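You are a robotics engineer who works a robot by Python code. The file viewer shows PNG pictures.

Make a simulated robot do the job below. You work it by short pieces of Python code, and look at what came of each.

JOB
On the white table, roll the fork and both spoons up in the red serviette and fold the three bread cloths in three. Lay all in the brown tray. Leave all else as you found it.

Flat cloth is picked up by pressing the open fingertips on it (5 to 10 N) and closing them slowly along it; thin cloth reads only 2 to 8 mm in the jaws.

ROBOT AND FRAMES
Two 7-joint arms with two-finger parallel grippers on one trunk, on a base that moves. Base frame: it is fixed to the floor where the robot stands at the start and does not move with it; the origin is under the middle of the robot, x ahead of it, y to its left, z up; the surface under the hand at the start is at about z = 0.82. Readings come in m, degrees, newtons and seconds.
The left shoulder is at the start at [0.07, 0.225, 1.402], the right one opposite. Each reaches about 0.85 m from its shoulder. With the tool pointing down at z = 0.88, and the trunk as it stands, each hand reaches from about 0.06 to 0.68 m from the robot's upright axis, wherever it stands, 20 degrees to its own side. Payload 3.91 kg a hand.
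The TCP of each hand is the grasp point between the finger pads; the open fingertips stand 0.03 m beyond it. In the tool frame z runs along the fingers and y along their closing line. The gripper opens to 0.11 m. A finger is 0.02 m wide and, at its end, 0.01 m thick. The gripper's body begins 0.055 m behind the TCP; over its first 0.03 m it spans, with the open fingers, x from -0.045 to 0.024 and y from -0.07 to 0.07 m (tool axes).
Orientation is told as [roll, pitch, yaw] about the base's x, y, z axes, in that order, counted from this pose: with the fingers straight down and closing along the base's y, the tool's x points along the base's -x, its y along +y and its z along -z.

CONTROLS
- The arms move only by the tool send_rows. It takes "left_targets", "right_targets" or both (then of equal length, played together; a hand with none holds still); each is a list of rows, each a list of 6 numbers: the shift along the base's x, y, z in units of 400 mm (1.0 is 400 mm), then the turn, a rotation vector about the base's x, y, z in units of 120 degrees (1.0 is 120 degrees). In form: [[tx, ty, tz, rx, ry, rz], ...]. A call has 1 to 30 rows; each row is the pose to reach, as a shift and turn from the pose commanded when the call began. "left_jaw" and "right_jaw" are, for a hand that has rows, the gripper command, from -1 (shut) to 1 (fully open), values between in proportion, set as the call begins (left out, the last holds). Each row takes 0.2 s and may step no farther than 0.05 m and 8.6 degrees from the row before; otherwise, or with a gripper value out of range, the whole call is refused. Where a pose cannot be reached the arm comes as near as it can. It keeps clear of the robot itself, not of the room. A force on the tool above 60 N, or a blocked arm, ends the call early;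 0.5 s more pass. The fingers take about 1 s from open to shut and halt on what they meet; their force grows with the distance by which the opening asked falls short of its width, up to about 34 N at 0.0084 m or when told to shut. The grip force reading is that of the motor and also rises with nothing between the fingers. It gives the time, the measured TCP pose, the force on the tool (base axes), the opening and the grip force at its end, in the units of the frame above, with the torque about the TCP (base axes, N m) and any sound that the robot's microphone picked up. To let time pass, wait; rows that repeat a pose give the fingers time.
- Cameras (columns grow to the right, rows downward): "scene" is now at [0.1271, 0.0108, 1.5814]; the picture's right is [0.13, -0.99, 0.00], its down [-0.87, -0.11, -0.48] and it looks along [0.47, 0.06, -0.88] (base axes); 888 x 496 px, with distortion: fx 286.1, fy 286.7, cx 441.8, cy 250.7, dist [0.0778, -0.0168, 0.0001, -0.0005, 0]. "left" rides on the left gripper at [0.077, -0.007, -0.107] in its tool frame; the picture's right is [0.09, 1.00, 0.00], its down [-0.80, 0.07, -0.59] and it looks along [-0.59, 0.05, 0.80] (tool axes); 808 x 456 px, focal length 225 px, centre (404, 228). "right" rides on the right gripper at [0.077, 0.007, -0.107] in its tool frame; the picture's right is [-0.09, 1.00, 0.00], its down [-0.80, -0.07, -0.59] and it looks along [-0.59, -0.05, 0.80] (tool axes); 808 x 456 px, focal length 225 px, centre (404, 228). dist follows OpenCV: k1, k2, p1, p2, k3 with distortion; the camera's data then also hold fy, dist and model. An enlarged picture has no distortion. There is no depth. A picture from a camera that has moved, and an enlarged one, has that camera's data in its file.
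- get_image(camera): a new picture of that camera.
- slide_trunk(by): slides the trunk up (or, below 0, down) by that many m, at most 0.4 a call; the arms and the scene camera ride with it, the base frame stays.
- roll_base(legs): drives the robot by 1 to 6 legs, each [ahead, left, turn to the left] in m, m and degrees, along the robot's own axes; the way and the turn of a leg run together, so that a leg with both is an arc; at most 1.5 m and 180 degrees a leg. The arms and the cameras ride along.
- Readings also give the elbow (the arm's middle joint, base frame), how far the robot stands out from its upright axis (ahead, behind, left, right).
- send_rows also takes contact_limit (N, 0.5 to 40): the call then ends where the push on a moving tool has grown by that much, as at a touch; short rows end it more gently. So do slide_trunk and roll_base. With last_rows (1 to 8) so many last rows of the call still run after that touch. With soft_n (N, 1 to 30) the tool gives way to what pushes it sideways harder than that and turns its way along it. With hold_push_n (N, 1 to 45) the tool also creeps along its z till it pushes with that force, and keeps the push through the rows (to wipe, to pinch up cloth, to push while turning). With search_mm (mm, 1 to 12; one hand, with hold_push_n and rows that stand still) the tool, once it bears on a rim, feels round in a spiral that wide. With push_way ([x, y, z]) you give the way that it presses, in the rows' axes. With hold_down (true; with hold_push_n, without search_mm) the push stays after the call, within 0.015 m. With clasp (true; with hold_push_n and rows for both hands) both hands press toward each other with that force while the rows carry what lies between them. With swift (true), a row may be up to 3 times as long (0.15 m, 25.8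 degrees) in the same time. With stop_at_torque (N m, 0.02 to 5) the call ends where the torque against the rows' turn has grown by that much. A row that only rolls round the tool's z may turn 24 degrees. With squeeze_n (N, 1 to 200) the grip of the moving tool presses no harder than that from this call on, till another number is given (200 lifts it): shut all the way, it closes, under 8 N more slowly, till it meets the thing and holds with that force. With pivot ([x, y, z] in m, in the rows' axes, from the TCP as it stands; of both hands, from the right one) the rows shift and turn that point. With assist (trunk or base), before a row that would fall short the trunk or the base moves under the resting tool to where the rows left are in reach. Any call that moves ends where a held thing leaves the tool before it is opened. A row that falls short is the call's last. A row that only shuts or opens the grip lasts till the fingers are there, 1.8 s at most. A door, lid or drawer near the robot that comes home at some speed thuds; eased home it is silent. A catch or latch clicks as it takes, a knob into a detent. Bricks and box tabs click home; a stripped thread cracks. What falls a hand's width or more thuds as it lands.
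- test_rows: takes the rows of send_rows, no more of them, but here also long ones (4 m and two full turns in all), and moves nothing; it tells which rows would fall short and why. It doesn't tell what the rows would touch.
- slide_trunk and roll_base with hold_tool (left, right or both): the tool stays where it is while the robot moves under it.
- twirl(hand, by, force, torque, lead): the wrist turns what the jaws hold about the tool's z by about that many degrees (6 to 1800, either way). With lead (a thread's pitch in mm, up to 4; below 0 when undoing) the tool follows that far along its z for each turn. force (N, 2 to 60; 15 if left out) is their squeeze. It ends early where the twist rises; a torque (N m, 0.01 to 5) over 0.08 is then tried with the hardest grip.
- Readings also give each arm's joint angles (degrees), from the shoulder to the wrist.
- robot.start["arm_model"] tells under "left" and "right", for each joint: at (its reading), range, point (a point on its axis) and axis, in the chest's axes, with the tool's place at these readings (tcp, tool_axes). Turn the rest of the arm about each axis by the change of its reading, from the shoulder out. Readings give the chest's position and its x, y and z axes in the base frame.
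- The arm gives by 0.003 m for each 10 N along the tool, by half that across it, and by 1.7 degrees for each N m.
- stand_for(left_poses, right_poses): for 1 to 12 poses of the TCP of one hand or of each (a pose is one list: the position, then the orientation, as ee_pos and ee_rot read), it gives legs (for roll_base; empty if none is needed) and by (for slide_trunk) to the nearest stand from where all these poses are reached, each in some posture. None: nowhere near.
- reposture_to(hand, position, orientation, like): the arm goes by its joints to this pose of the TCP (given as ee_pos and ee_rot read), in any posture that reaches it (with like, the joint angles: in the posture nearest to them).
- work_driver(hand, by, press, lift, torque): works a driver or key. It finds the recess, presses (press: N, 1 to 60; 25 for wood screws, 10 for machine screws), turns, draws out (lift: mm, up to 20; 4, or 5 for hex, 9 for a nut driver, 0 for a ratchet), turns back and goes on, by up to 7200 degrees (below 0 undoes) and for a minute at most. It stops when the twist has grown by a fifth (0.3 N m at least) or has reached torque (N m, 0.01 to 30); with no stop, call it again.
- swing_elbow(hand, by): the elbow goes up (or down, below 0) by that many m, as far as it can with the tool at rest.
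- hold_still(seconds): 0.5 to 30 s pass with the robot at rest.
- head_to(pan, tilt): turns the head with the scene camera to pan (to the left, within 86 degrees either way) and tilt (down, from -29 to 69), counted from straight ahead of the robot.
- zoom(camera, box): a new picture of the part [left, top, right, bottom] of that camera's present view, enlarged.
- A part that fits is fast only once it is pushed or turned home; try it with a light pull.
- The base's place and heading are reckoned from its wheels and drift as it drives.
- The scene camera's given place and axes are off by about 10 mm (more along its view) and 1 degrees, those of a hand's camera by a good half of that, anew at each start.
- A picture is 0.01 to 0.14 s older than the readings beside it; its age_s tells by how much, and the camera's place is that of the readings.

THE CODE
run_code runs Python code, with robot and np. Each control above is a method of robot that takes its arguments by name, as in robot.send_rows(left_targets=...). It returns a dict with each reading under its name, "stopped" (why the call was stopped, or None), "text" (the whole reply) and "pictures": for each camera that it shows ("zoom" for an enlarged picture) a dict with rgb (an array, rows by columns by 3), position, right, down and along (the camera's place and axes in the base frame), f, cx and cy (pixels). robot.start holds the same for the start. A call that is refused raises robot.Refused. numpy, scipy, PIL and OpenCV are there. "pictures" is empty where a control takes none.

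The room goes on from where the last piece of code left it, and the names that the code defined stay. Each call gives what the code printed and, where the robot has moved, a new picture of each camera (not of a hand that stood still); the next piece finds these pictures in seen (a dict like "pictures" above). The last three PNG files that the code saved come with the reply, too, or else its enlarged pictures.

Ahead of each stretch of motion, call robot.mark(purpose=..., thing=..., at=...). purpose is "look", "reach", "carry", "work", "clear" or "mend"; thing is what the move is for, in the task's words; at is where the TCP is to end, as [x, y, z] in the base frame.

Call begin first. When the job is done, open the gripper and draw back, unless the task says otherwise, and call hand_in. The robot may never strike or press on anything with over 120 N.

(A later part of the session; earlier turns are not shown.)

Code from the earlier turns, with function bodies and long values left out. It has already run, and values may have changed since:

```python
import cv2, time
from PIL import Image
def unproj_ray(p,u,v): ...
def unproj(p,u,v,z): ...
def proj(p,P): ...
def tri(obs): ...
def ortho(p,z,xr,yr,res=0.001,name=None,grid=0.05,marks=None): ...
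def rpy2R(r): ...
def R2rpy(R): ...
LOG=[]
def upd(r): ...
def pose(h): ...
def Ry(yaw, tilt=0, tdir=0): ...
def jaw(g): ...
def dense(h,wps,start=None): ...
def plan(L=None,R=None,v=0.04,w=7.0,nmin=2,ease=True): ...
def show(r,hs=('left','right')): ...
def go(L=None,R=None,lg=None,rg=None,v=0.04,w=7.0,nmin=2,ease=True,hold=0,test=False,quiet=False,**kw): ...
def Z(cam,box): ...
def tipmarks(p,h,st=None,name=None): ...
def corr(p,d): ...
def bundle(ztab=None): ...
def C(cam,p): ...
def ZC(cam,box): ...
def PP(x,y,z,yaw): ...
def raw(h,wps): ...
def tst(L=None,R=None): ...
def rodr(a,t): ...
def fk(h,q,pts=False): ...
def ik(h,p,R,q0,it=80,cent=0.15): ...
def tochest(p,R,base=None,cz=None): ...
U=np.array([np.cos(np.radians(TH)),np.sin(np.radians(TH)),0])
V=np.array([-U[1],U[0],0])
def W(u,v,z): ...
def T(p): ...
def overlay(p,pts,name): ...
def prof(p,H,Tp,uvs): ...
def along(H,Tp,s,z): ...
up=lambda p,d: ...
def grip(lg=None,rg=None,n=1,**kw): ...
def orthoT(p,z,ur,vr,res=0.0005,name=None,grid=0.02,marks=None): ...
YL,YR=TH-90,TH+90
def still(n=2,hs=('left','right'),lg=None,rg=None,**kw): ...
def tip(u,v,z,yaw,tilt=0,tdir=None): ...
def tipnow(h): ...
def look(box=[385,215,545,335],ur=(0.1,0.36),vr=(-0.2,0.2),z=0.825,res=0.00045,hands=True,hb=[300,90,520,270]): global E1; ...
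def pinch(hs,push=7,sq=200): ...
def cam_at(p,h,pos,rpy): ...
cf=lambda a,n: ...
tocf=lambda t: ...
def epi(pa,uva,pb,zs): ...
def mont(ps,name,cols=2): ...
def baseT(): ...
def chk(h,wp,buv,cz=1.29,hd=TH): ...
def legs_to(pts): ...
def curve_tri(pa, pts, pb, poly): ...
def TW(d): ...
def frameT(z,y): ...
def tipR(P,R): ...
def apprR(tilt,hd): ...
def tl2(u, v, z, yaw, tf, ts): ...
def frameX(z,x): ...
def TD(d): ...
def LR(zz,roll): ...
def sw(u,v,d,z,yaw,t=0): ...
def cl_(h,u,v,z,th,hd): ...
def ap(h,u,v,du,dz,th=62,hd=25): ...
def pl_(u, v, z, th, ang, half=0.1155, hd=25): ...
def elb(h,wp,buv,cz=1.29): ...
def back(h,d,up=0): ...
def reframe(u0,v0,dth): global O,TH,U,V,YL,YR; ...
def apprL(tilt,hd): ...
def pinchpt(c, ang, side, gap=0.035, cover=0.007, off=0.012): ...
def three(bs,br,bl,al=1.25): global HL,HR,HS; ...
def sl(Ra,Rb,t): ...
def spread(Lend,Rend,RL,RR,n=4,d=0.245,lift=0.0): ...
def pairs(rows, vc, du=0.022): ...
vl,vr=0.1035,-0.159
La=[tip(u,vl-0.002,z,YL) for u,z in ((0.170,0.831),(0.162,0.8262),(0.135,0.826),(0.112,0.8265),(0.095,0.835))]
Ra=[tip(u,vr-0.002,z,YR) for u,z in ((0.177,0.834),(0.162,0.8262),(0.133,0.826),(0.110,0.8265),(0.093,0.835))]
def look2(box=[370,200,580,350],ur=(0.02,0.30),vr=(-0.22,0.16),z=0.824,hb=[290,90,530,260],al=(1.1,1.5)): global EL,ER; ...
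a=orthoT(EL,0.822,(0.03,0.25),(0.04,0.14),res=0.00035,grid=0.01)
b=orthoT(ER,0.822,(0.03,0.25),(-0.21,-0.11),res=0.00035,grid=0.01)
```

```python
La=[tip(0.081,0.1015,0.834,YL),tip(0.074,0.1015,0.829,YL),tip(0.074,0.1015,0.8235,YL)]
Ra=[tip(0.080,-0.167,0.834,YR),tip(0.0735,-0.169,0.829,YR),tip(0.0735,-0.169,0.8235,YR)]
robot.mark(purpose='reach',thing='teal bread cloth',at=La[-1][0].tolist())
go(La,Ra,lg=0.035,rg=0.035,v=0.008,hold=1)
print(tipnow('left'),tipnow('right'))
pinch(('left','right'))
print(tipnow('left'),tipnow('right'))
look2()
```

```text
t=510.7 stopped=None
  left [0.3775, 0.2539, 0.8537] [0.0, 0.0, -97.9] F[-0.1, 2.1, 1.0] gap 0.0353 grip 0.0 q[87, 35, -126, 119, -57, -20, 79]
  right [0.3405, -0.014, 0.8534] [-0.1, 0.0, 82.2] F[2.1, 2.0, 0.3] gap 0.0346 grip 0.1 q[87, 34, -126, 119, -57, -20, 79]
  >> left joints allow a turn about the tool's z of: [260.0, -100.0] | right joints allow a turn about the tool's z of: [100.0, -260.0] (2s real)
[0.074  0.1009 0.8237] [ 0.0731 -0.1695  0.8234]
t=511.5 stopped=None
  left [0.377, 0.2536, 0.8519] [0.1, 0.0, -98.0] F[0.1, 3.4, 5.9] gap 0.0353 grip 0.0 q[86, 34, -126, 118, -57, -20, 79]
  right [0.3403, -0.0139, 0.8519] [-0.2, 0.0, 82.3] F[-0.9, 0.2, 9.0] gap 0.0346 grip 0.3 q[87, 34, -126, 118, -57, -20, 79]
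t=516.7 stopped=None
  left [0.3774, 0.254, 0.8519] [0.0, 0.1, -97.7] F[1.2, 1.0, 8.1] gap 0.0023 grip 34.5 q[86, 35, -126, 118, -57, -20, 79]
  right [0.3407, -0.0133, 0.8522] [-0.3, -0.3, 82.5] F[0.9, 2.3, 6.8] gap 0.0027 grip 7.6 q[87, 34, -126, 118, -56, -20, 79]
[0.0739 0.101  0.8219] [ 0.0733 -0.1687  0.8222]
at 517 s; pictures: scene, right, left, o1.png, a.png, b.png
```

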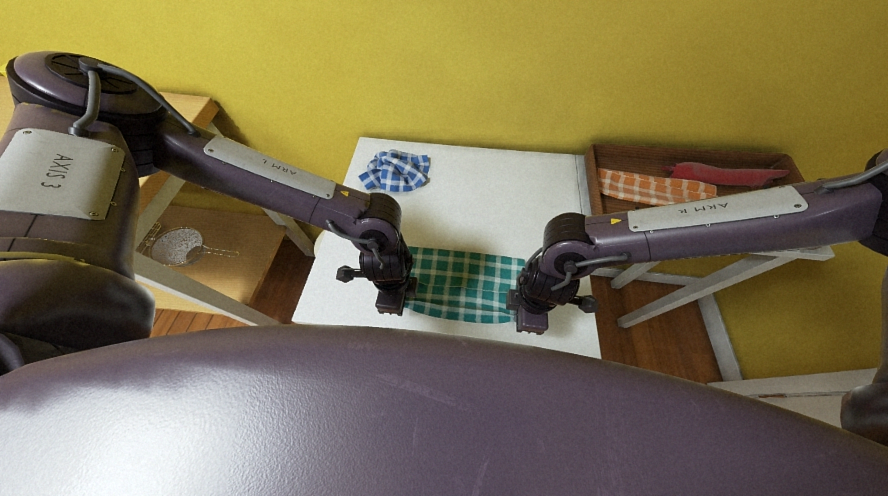

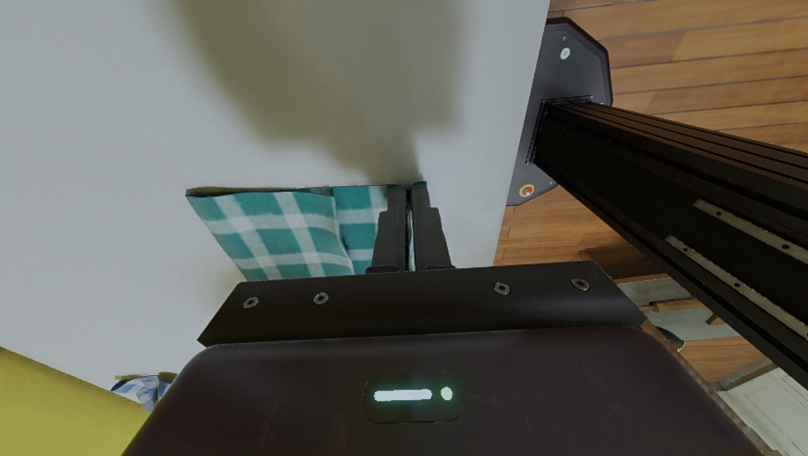

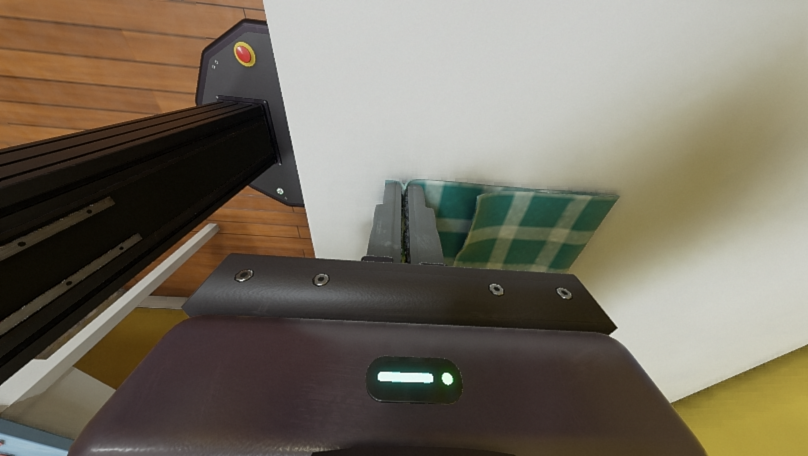

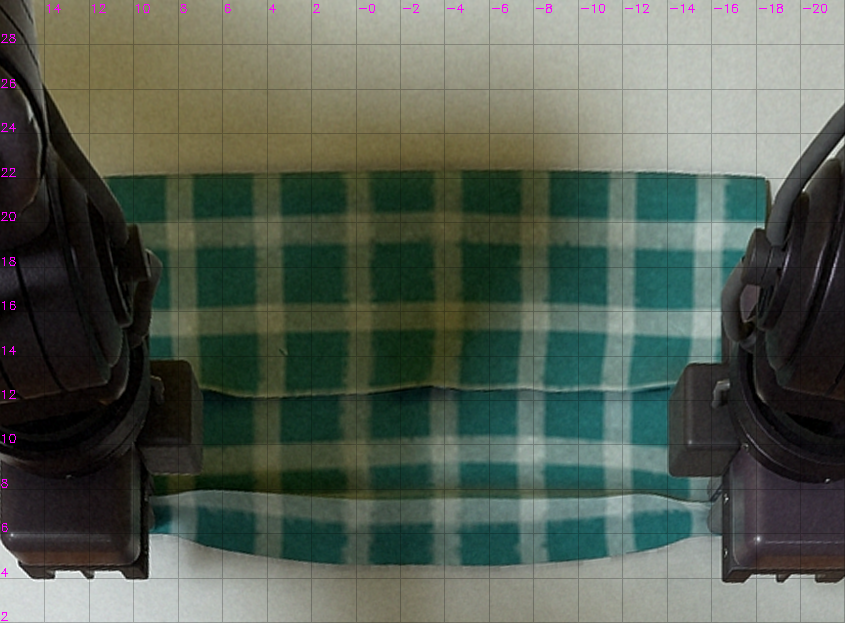

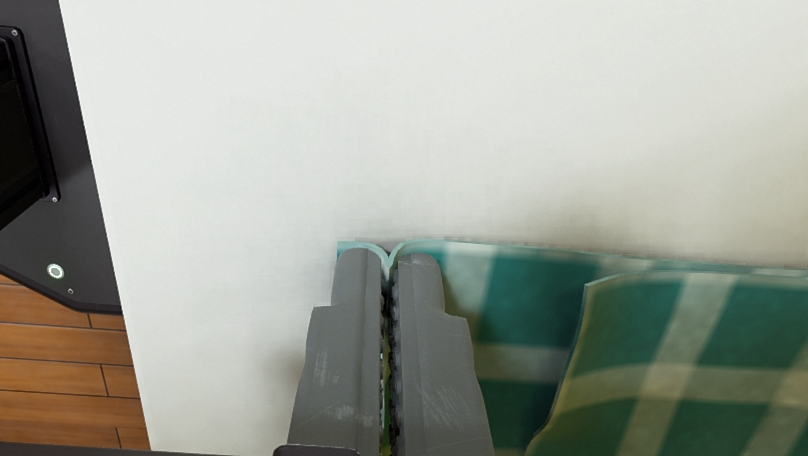

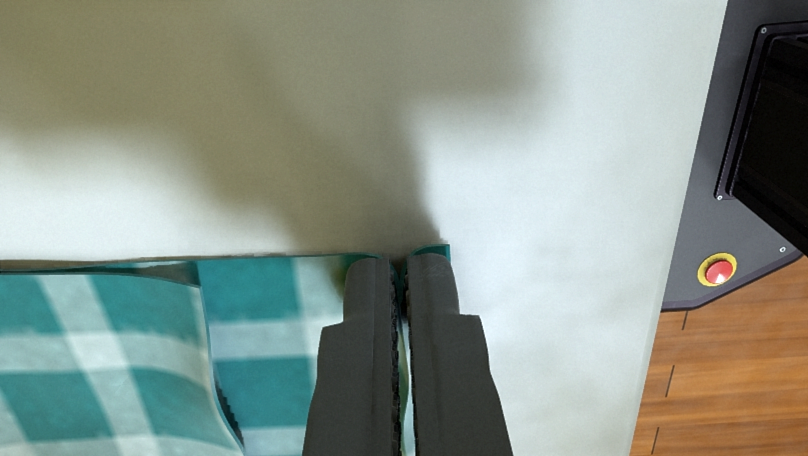

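```python
vl,vr=0.1000,-0.1675
arc=((0.079,0.840),(0.096,0.857),(0.119,0.864),(0.141,0.857),(0.157,0.842))
La=[tip(u,vl,z,YL) for u,z in arc];Ra=[tip(u,vr,z,YR) for u,z in arc]
robot.mark(purpose='work',thing='teal bread cloth',at=La[-1][0].tolist())
go(La,Ra,v=0.015)
print(tipnow('left'),tipnow('right'))
look2()
```

```text
t=518.9 stopped=None
  left [0.4596, 0.2422, 0.8706] [-0.1, 0.0, -97.7] F[2.1, 0.9, 1.3] gap 0.0023 grip 33.9 q[91, 33, -123, 107, -59, -8, 72]
  right [0.4239, -0.0237, 0.87] [0.2, 0.3, 82.5] F[0.9, 0.8, 0.9] gap 0.0027 grip 7.9 q[91, 31, -123, 106, -59, -8, 72]
  >> left joints allow a turn about the tool's z of: [250.0, -110.0] | right joints allow a turn about the tool's z of: [110.0, -250.0] (9s real)
[0.1569 0.1002 0.8406] [ 0.1569 -0.1682  0.84  ]
at 519 s; pictures: scene, right, left, o1.png, a.png, b.png
```

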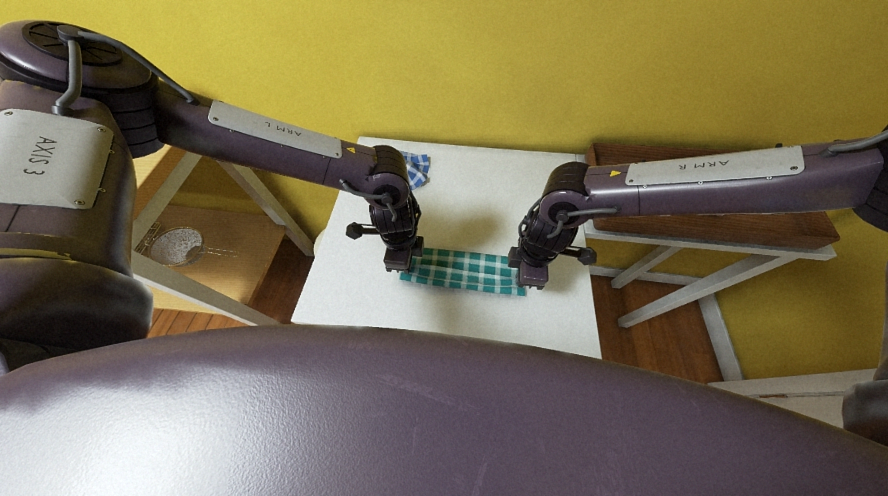

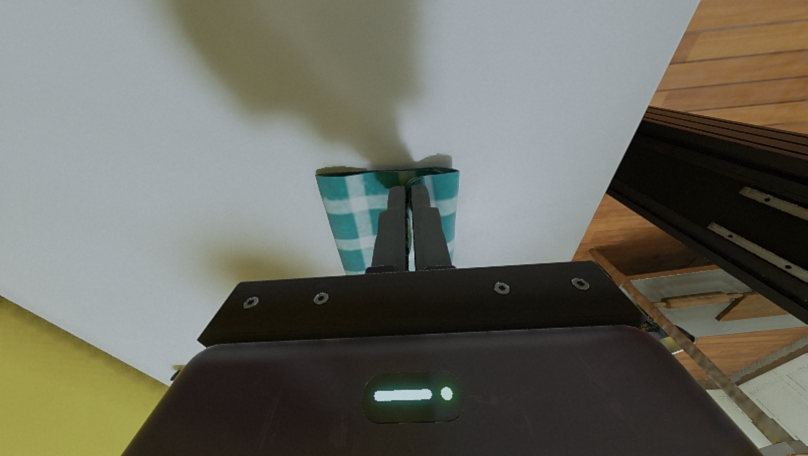

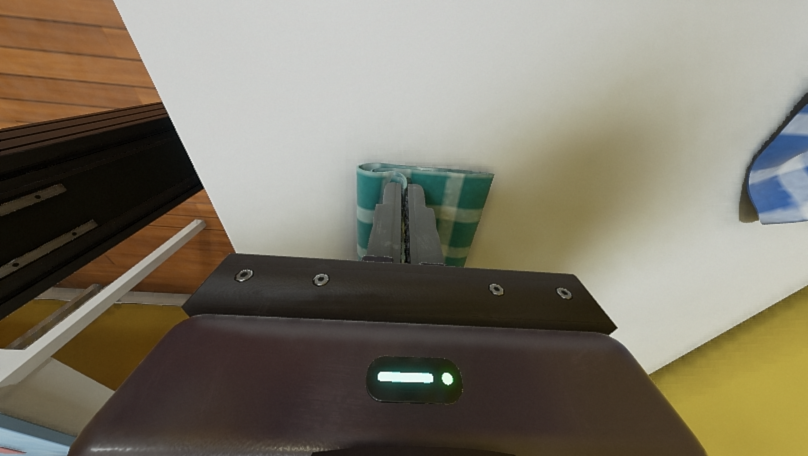

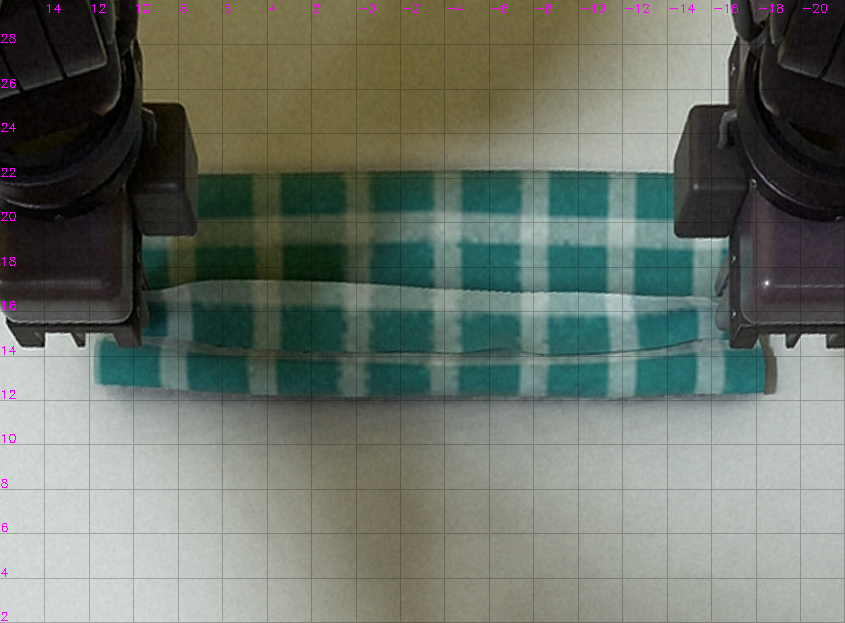

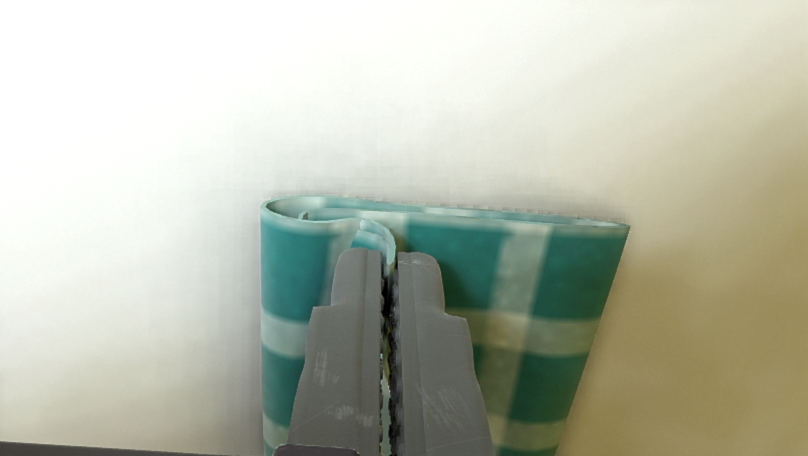

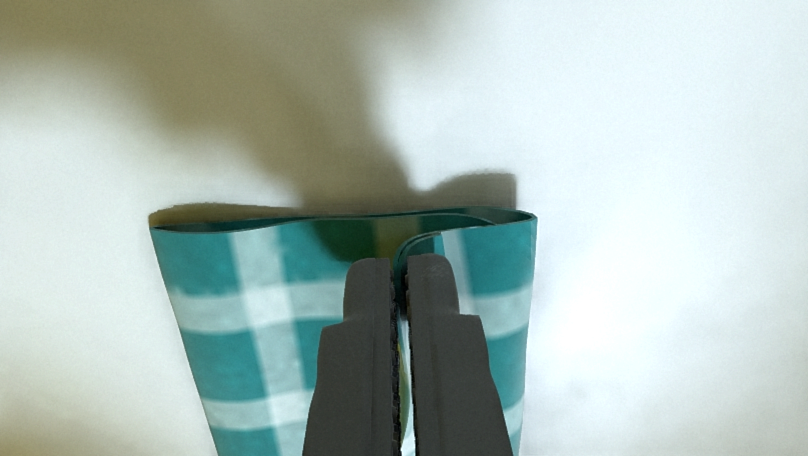

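```python
go([tip(0.164,vl,0.841,YL)],[tip(0.164,vr,0.841,YR)],v=0.01)
grip(0.046,0.046)
look2()
```

```text
t=519.8 stopped=None
  left [0.4662, 0.2411, 0.8704] [-0.1, 0.0, -97.7] F[-0.5, 0.6, 0.7] gap 0.0023 grip 34.0 q[91, 32, -122, 106, -59, -8, 72]
  right [0.431, -0.0241, 0.8711] [0.2, 0.3, 82.5] F[-0.3, 1.3, 0.6] gap 0.0027 grip 8.5 q[91, 31, -122, 105, -59, -7, 72]
  >> left joints allow a turn about the tool's z of: [250.0, -110.0] | right joints allow a turn about the tool's z of: [110.0, -250.0] (3s real)
t=520.7 stopped=None
  left [0.4663, 0.2407, 0.8708] [0.1, 0.0, -97.7] F[0.7, -0.2, 1.0] gap 0.046 grip 0.0 q[91, 32, -122, 106, -59, -8, 72]
  right [0.4313, -0.0245, 0.871] [0.3, 0.3, 82.0] F[0.6, 0.9, 0.7] gap 0.046 grip 0.1 q[91, 31, -122, 105, -59, -7, 72]
at 521 s; pictures: scene, right, left, o1.png, a.png, b.png
```

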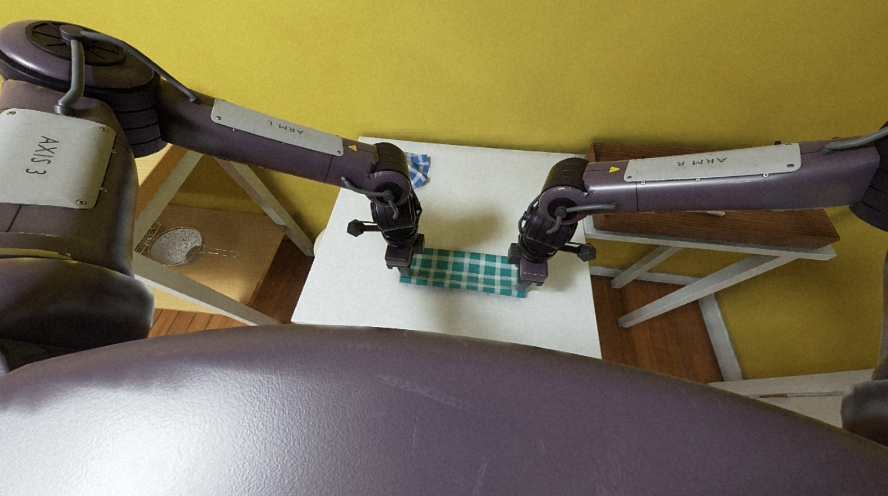

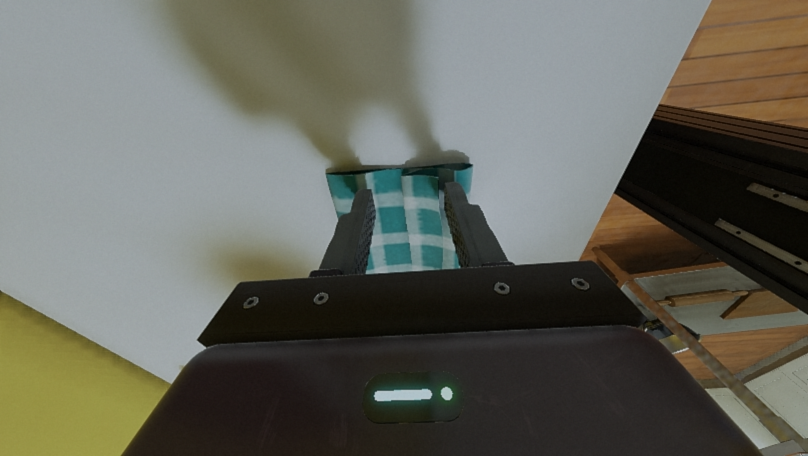

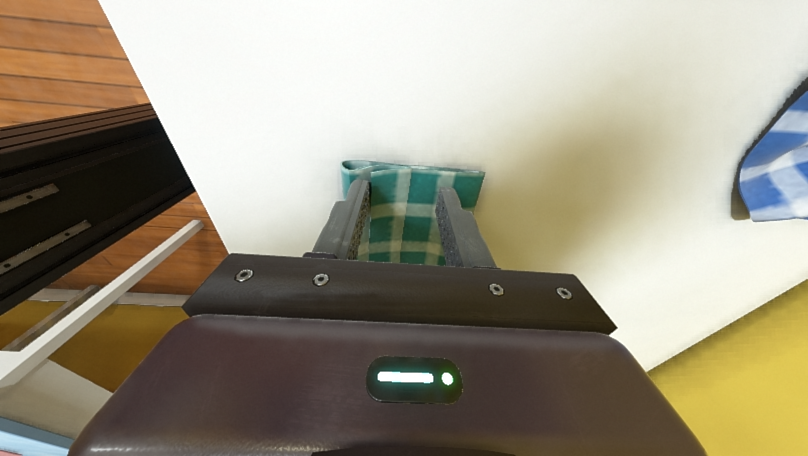

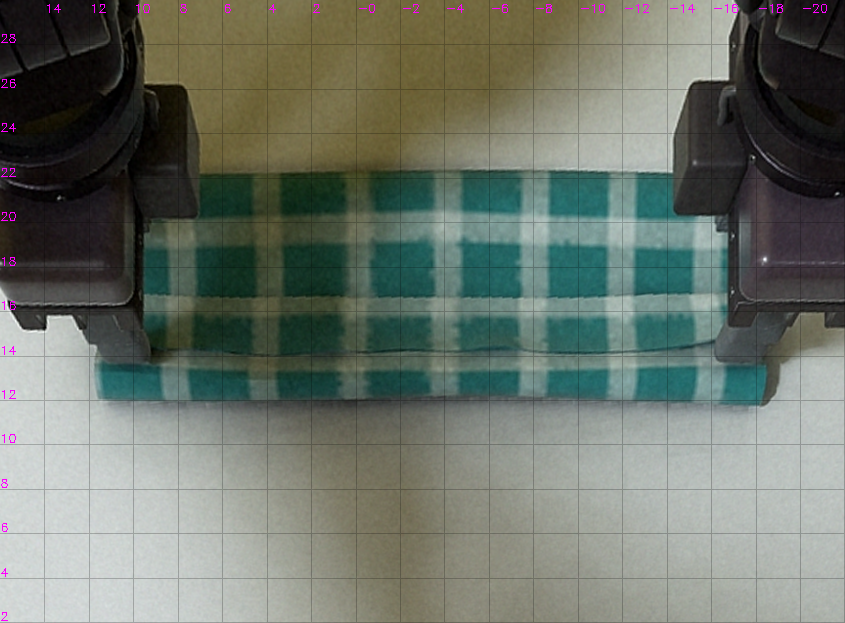

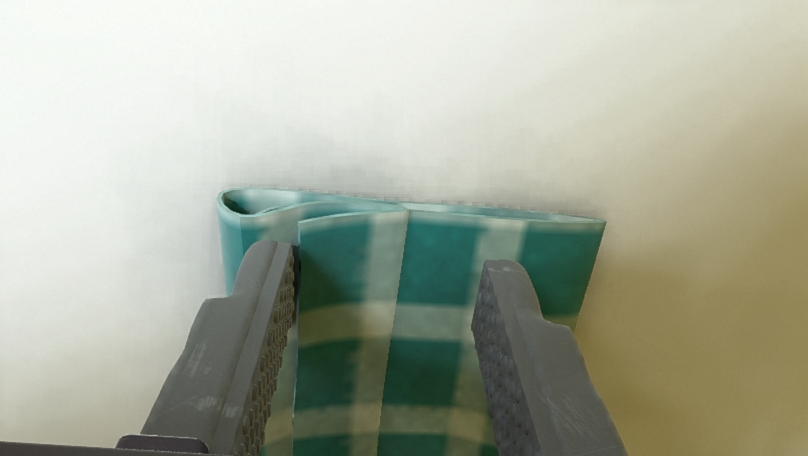

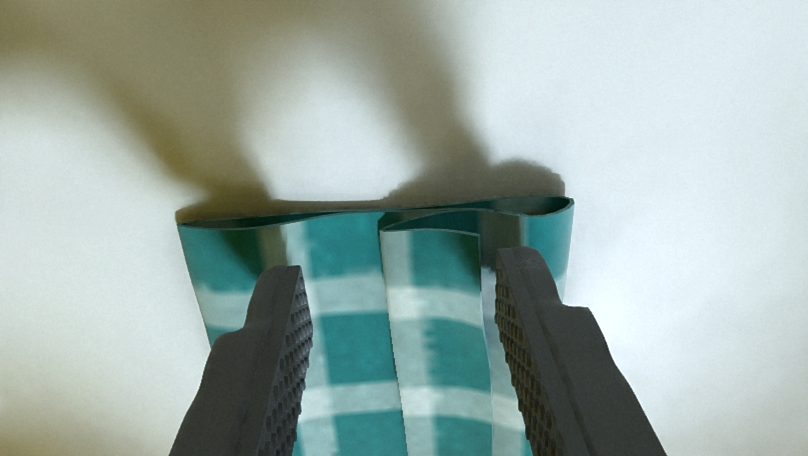

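```python
def atv(p,x,y,v):
    o,d=unproj_ray(p,x,y);o=T(o);d=np.array([d@U,d@V,d[2]]);t=(v-o[1])/d[1];return (o+t*d).round(4)
print('left side bottom',T(unproj(EL,330,199,0.8215)).round(4),T(unproj(EL,500,211,0.8215)).round(4))
vs=T(unproj(EL,330,199,0.8215))[1]
for q in ((299,221),(350,213),(405,209),(240,214),(218,197),(270,212),(310,203),(605,222)): print(q,atv(EL,*q,vs))
print('right side bottom',T(unproj(ER,480,201,0.8215)).round(4),T(unproj(ER,260,214,0.8215)).round(4))
vs=T(unproj(ER,480,201,0.8215))[1]
for q in ((479,234),(430,228),(381,230),(460,209),(530,214),(573,201),(178,223)): print(q,atv(ER,*q,vs))
```

```text
left side bottom [0.1469 0.1143 0.8215] [0.1924 0.1148 0.8215]
(299, 221) [0.1405 0.1143 0.8374]
(350, 213) [0.1525 0.1143 0.8298]
(405, 209) [0.1667 0.1143 0.8242]
(240, 214) [0.126  0.1143 0.836 ]
(218, 197) [0.1186 0.1143 0.8264]
(270, 212) [0.1329 0.1143 0.8333]
(310, 203) [0.142  0.1143 0.8254]
(605, 222) [0.2213 0.1143 0.8217]
right side bottom [ 0.1424 -0.1824  0.8215] [ 0.2003 -0.1843  0.8215]
(479, 234) [ 0.1452 -0.1824  0.8418]
(430, 228) [ 0.1564 -0.1824  0.8359]
(381, 230) [ 0.1683 -0.1824  0.8345]
(460, 209) [ 0.148  -0.1824  0.8257]
(530, 214) [ 0.1316 -0.1824  0.8328]
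(573, 201) [ 0.1198 -0.1824  0.8271]
(178, 223) [ 0.224  -0.1824  0.8177]
at 521 s; pictures: none, as the robot has not moved
```

```python
sw=((0.159,0.838),(0.159,0.831),(0.175,0.8295),(0.200,0.8305),(0.222,0.8305),(0.236,0.833))
La=[tip(u,vl,z,YL) for u,z in sw];Ra=[tip(u+0.001,vr,z,YR) for u,z in sw]
robot.mark(purpose='work',thing='teal bread cloth',at=La[-1][0].tolist())
go(La,Ra,v=0.008)
print(tipnow('left'),tipnow('right'))
look2()
```

```text
t=523.8 stopped=None
  left [0.5376, 0.2315, 0.8623] [0.1, 0.1, -97.8] F[0.8, 2.0, 1.3] gap 0.046 grip 0.3 q[90, 26, -122, 89, -58, 0, 63]
  right [0.5026, -0.0335, 0.8629] [0.0, -0.2, 82.5] F[-0.5, 1.4, 0.0] gap 0.046 grip 0.1 q[90, 25, -122, 89, -57, 0, 63]
  >> left joints allow a turn about the tool's z of: [250.0, -120.0] | right joints allow a turn about the tool's z of: [120.0, -250.0] (9s real)
[0.2357 0.1001 0.8323] [ 0.2363 -0.1672  0.8329]
at 524 s; pictures: scene, right, left, o1.png, a.png, b.png
```

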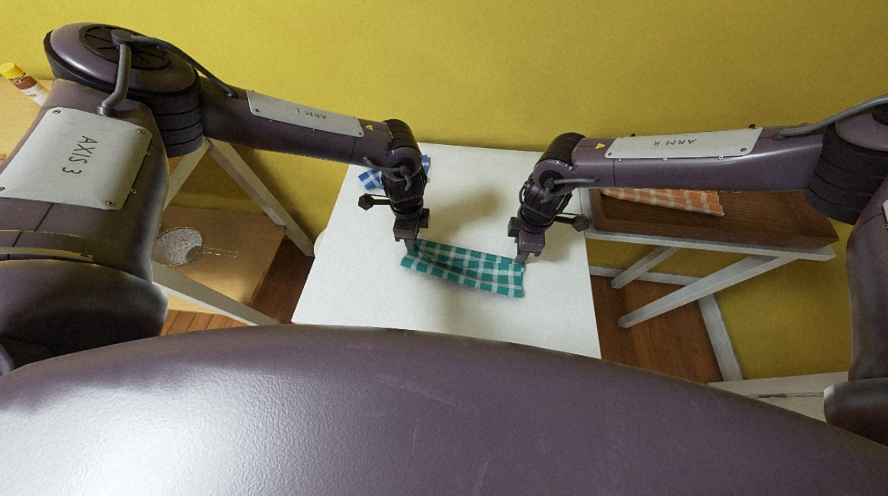

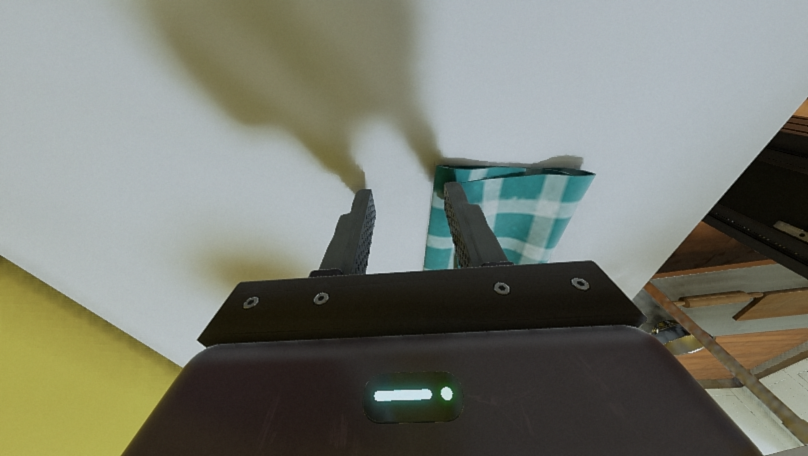

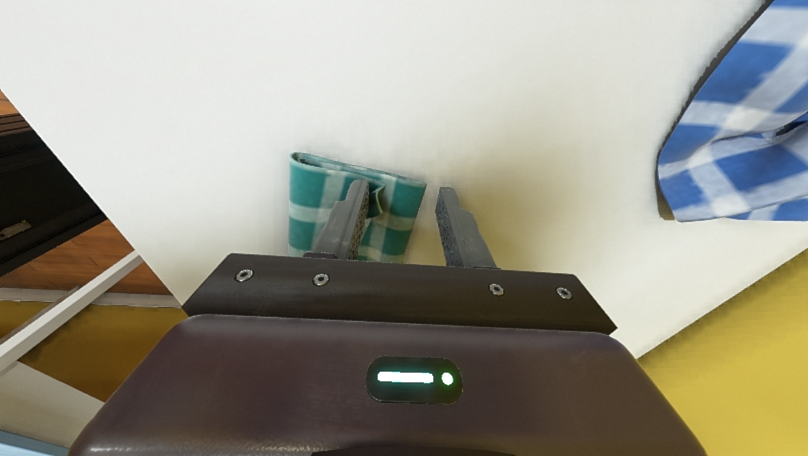

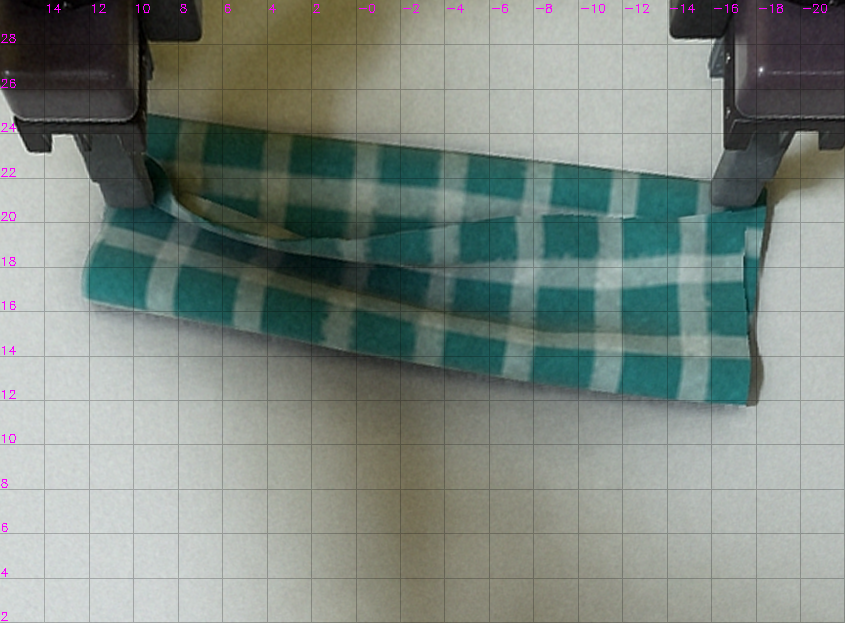

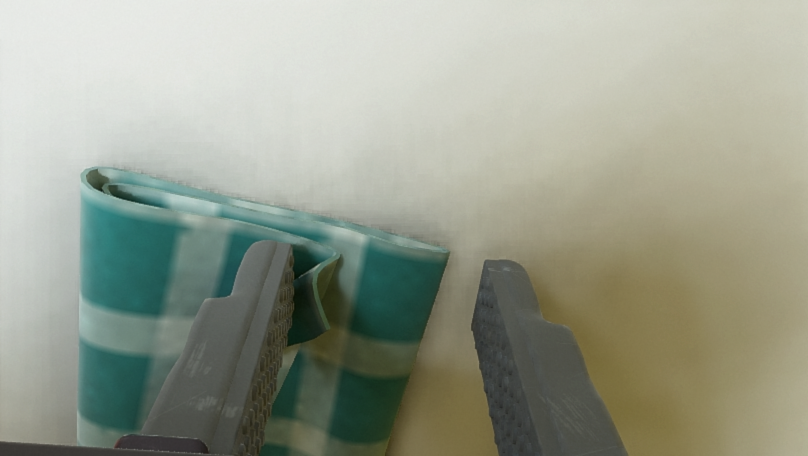

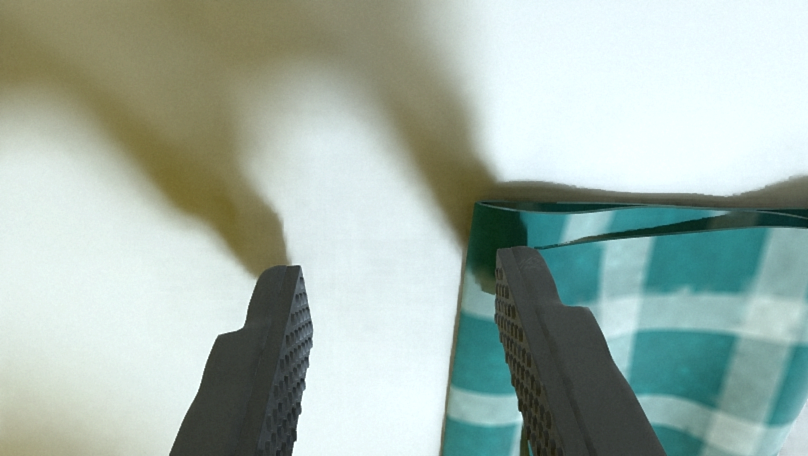

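```python
sw=((0.237,0.839),(0.250,0.840),(0.261,0.836),(0.273,0.8325),(0.284,0.834))
La=[tip(u,vl-0.002,z,YL) for u,z in sw]
robot.mark(purpose='work',thing='teal bread cloth',at=La[-1][0].tolist())
go(La,None,v=0.008)
print(tipnow('left'),tipnow('right'))
look2()
```

```text
t=526.2 stopped=None
  left [0.5857, 0.2227, 0.8645] [0.1, 0.0, -97.8] F[-0.1, 2.6, 0.6] gap 0.046 grip 0.1 q[89, 21, -121, 77, -59, 5, 58]
  >> left joints allow a turn about the tool's z of: [240.0, -130.0] (5s real)
[0.2846 0.0977 0.8345] [ 0.2368 -0.1672  0.8327]
at 526 s; pictures: scene, left, o1.png, a.png, b.png
```

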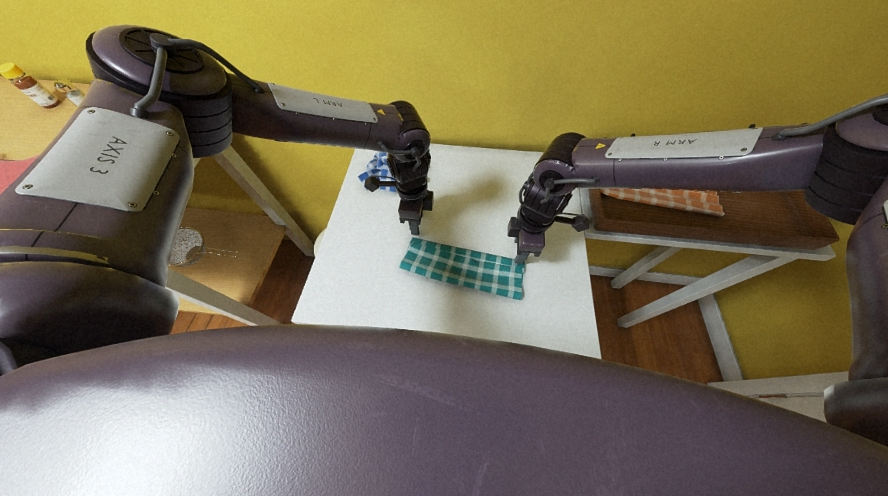

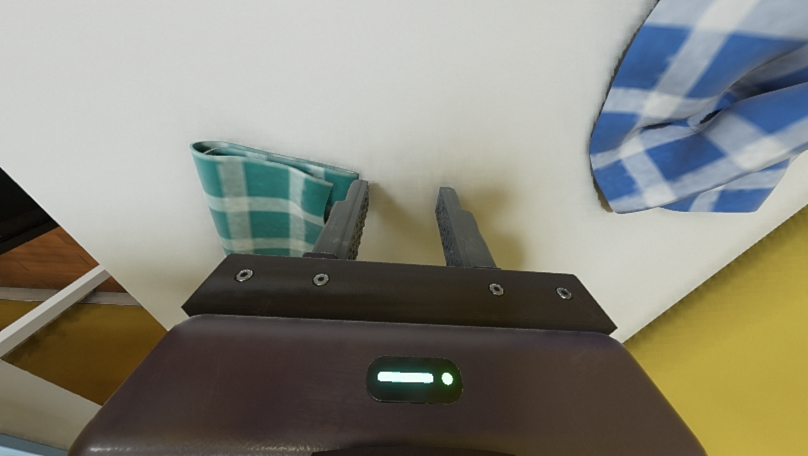

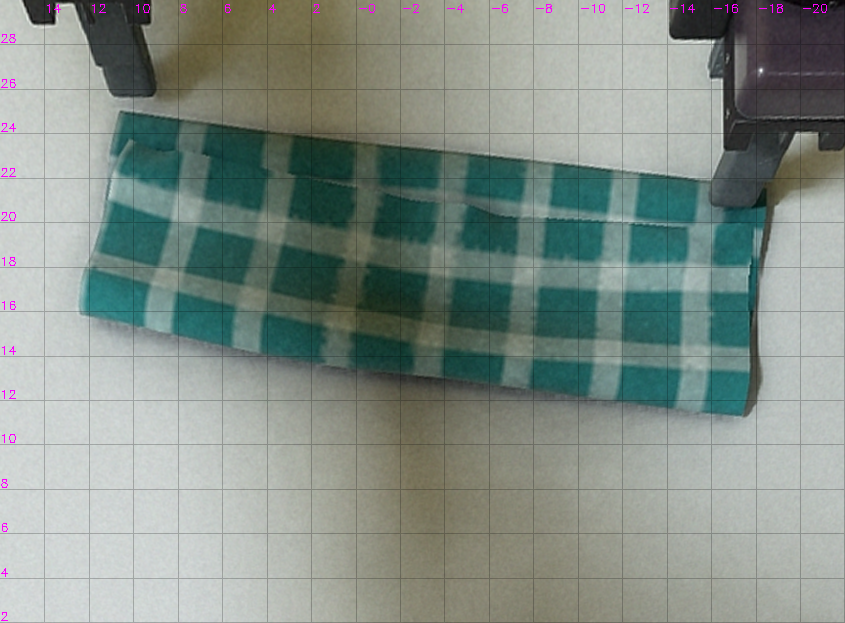

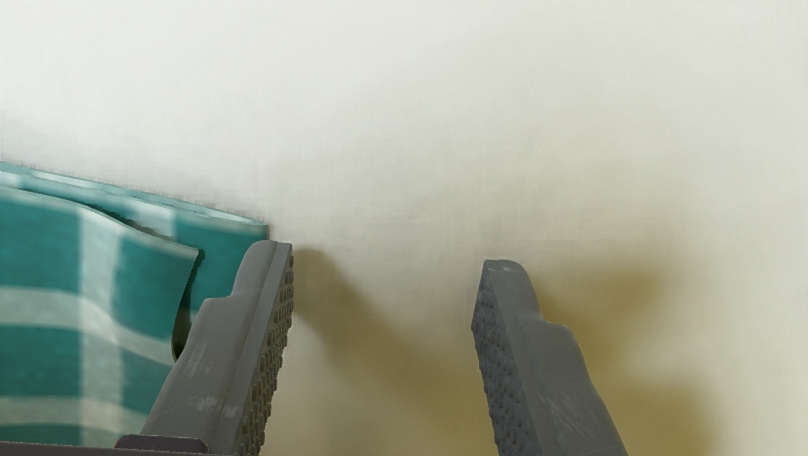

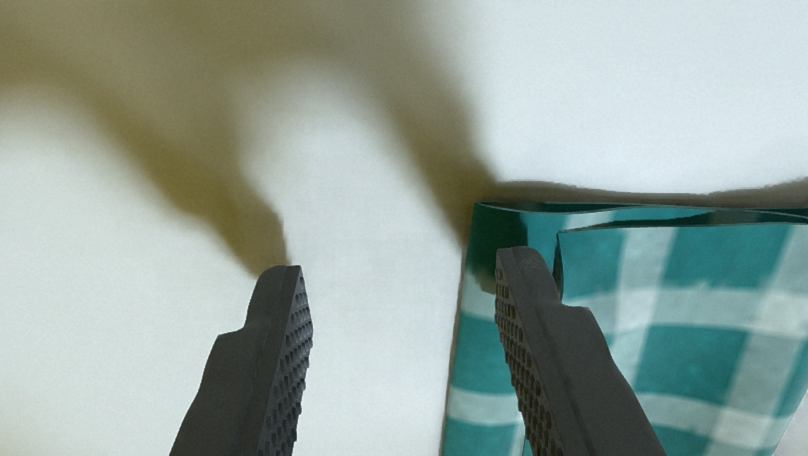

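```python
pL=np.array([0.212,0.080]);pR=np.array([0.180,-0.147])
La=[tip(0.278,0.096,0.848,YL-2),tip(0.235,0.086,0.856,YL-6),tip(*pL,0.845,YL-8),tip(*pL,0.829,YL-8)]
Ra=[tip(0.233,-0.165,0.846,YR-2),tip(0.197,-0.152,0.854,YR-6),tip(*pR,0.845,YR-8),tip(*pR,0.829,YR-8)]
robot.mark(purpose='reach',thing='teal bread cloth',at=La[-1][0].tolist())
go(La,Ra,lg=0.014,rg=0.014,v=0.02)
still(3,hold_push_n=4)
print(tipnow('left'),tipnow('right'))
look2()
```

```text
t=528.0 stopped=None
  left [0.511, 0.2148, 0.8587] [-0.3, 0.0, -105.3] F[1.5, 1.9, 1.3] gap 0.0137 grip 0.2 q[89, 25, -122, 93, -58, -3, 60]
  right [0.4491, -0.0057, 0.8591] [-0.2, 0.2, 74.4] F[1.6, 0.6, 3.7] gap 0.0141 grip 0.0 q[87, 27, -120, 99, -60, -8, 78]
  >> left joints allow a turn about the tool's z of: [240.0, -120.0] | right joints allow a turn about the tool's z of: [100.0, -260.0] (3s real)
t=528.9 stopped=None
  left [0.5112, 0.2149, 0.8569] [-0.3, 0.0, -105.3] F[2.4, 0.9, 0.0] gap 0.0137 grip 0.0 q[88, 25, -122, 92, -58, -3, 60]
  right [0.4493, -0.0058, 0.8586] [-0.2, 0.2, 74.4] F[0.5, 1.2, 2.6] gap 0.0141 grip 0.2 q[87, 27, -120, 99, -60, -8, 78]
[0.2116 0.0801 0.8269] [ 0.1798 -0.147   0.8286]
at 529 s; pictures: scene, right, left, o1.png, a.png, b.png
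```

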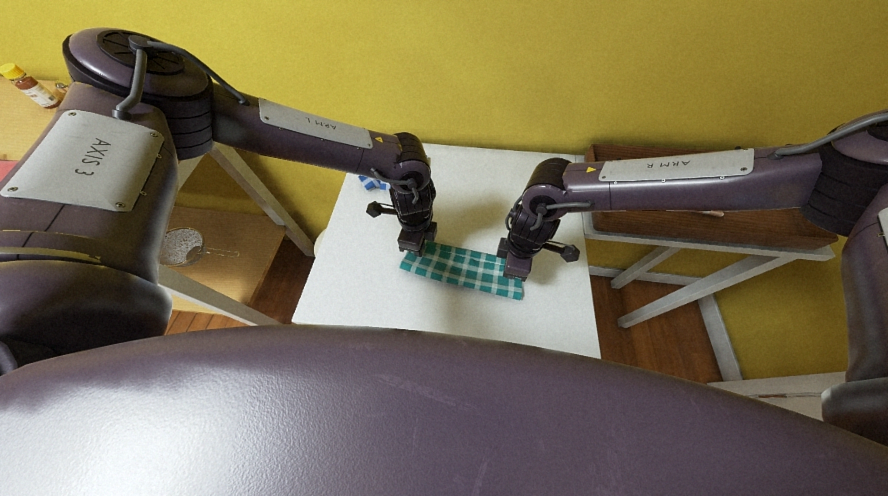

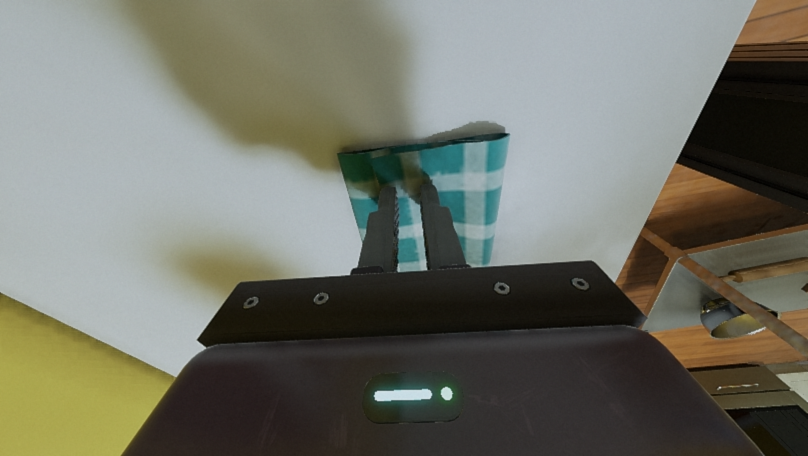

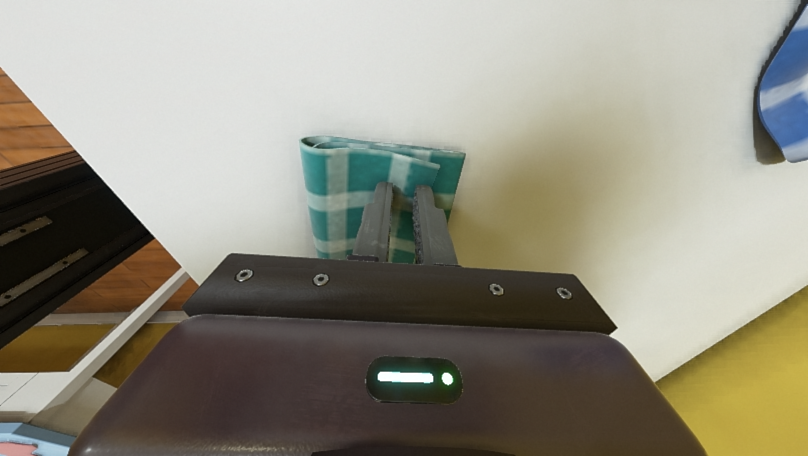

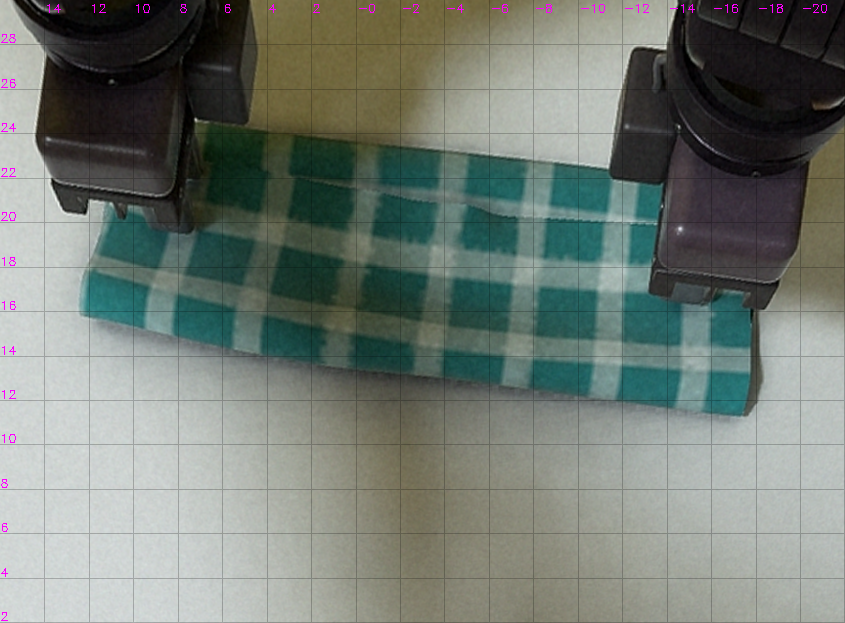

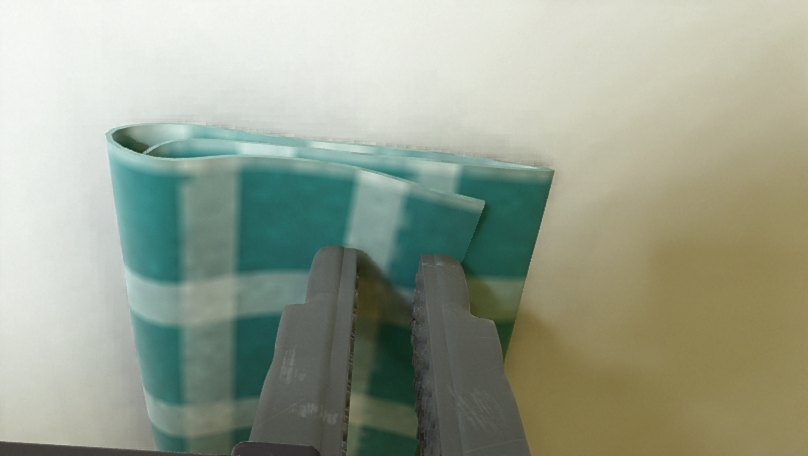

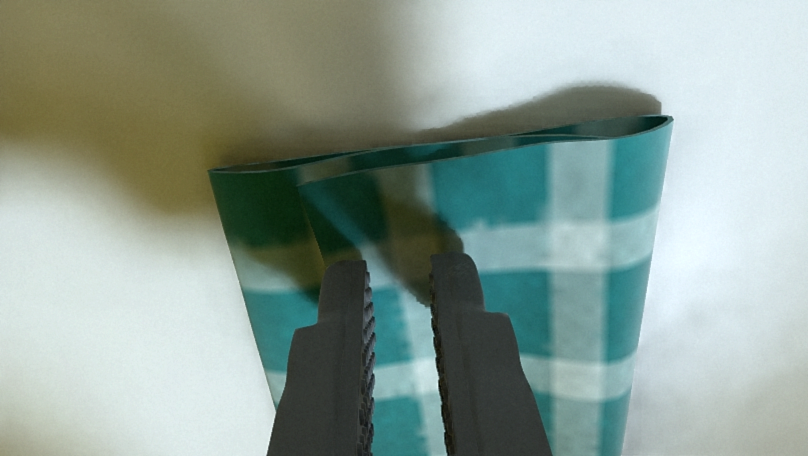

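```python
for r in LOG:
    if 395<r['clock']<432:
        print(r['clock'],np.round(r['left_ee_pos'],4),r['left_ft_force'],r['left_finger_gap'],'|',np.round(r['right_ee_pos'],4),r['right_ft_force'],r['right_finger_gap'],r['left_ee_rot'])
```

```text
395.8 [0.5339 0.2596 0.8536] [1.6, 2.0, 5.6] 0.0418 | [0.4684 0.0368 0.8543] [1.1, 0.3, 3.8] 0.0372 [0.3, -0.1, -18.0]
401.3 [0.5333 0.256  0.8537] [-2.3, -6.4, 8.1] 0.0053 | [0.4703 0.0414 0.854 ] [4.2, 8.3, 8.8] 0.0072 [-0.7, -0.1, -18.0]
402.7 [0.5315 0.2519 0.8537] [0.4, 1.4, 7.0] 0.0046 | [0.4715 0.0467 0.8539] [0.8, 2.7, 11.3] 0.0023 [0.6, -0.3, -17.5]
403.2 [0.5315 0.2519 0.8537] [0.5, 1.4, 7.1] 0.0046 | [0.4715 0.0467 0.8539] [1.0, 2.7, 11.2] 0.0023 [0.6, -0.3, -17.5]
404.8 [0.5313 0.2514 0.8543] [1.4, 0.8, 2.3] 0.0084 | [0.4715 0.0466 0.8539] [0.8, 2.5, 11.5] 0.0023 [0.4, -0.2, -17.4]
405.6 [0.5309 0.2509 0.8543] [1.8, -1.0, 1.3] 0.0023 | [0.4715 0.0467 0.8539] [0.3, 2.8, 11.0] 0.0023 [0.2, -0.2, -17.4]
406.7 [0.5301 0.2476 0.8716] [0.3, 1.4, 1.4] 0.0023 | [0.4731 0.0494 0.8721] [1.2, 1.4, 0.3] 0.0023 [0.6, 0.1, -17.3]
408.4 [0.5302 0.2476 0.8564] [1.7, 2.4, 1.1] 0.0023 | [0.4734 0.0497 0.8561] [0.2, 0.8, 0.9] 0.0023 [0.1, 0.0, -16.8]
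410.2 [0.5351 0.2619 0.8555] [1.6, 0.7, 1.2] 0.0422 | [0.469  0.0348 0.8552] [3.0, 2.3, 2.1] 0.0422 [0.0, 0.1, -16.3]
413.5 [0.5294 0.2427 0.8921] [2.2, 2.0, -0.2] 0.0422 | [0.4714 0.0442 0.8919] [0.7, 0.4, 1.7] 0.0422 [-0.4, -0.1, -107.8]
414.9 [0.5204 0.2269 0.8566] [2.2, 1.7, 4.1] 0.0665 | [0.4733 0.0621 0.8567] [0.3, 1.4, 2.7] 0.0661 [0.3, 0.0, -106.1]
416.2 [0.5206 0.227  0.8553] [2.2, 2.4, 5.4] 0.0665 | [0.4736 0.0624 0.8551] [0.6, 0.4, 5.6] 0.0661 [0.2, 0.1, -106.1]
421.3 [0.5206 0.2273 0.8549] [-0.3, 2.9, 6.8] 0.0 | [0.4743 0.0631 0.8549] [2.4, 1.7, 6.9] 0.0023 [0.3, 0.1, -105.8]
423.5 [0.5208 0.2279 0.8559] [3.2, 1.1, -0.1] 0.0661 | [0.4749 0.0636 0.8555] [2.4, 1.7, 1.4] 0.0657 [0.1, -0.1, -105.9]
425.5 [0.5625 0.2054 0.8535] [1.4, 2.6, 1.7] 0.0141 | [0.4858 0.0419 0.8537] [0.3, 1.0, 5.4] 0.0141 [0.2, 0.0, -115.7]
426.1 [0.5625 0.2053 0.8532] [1.4, 2.3, 3.3] 0.0141 | [0.4856 0.0418 0.8543] [0.9, 0.6, 1.9] 0.0141 [0.2, 0.0, -115.7]
428.0 [0.45   0.2166 0.8533] [0.8, 0.6, 4.4] 0.0141 | [0.4009 0.0436 0.8535] [3.1, 0.7, 1.8] 0.0141 [0.1, 0.1, -107.2]
429.8 [0.3411 0.2262 0.8533] [2.8, 0.9, 3.6] 0.0144 | [0.318  0.0484 0.8532] [2.2, -0.3, 3.3] 0.0141 [-0.3, 0.0, -99.9]
at 529 s; pictures: none, as the robot has not moved
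```

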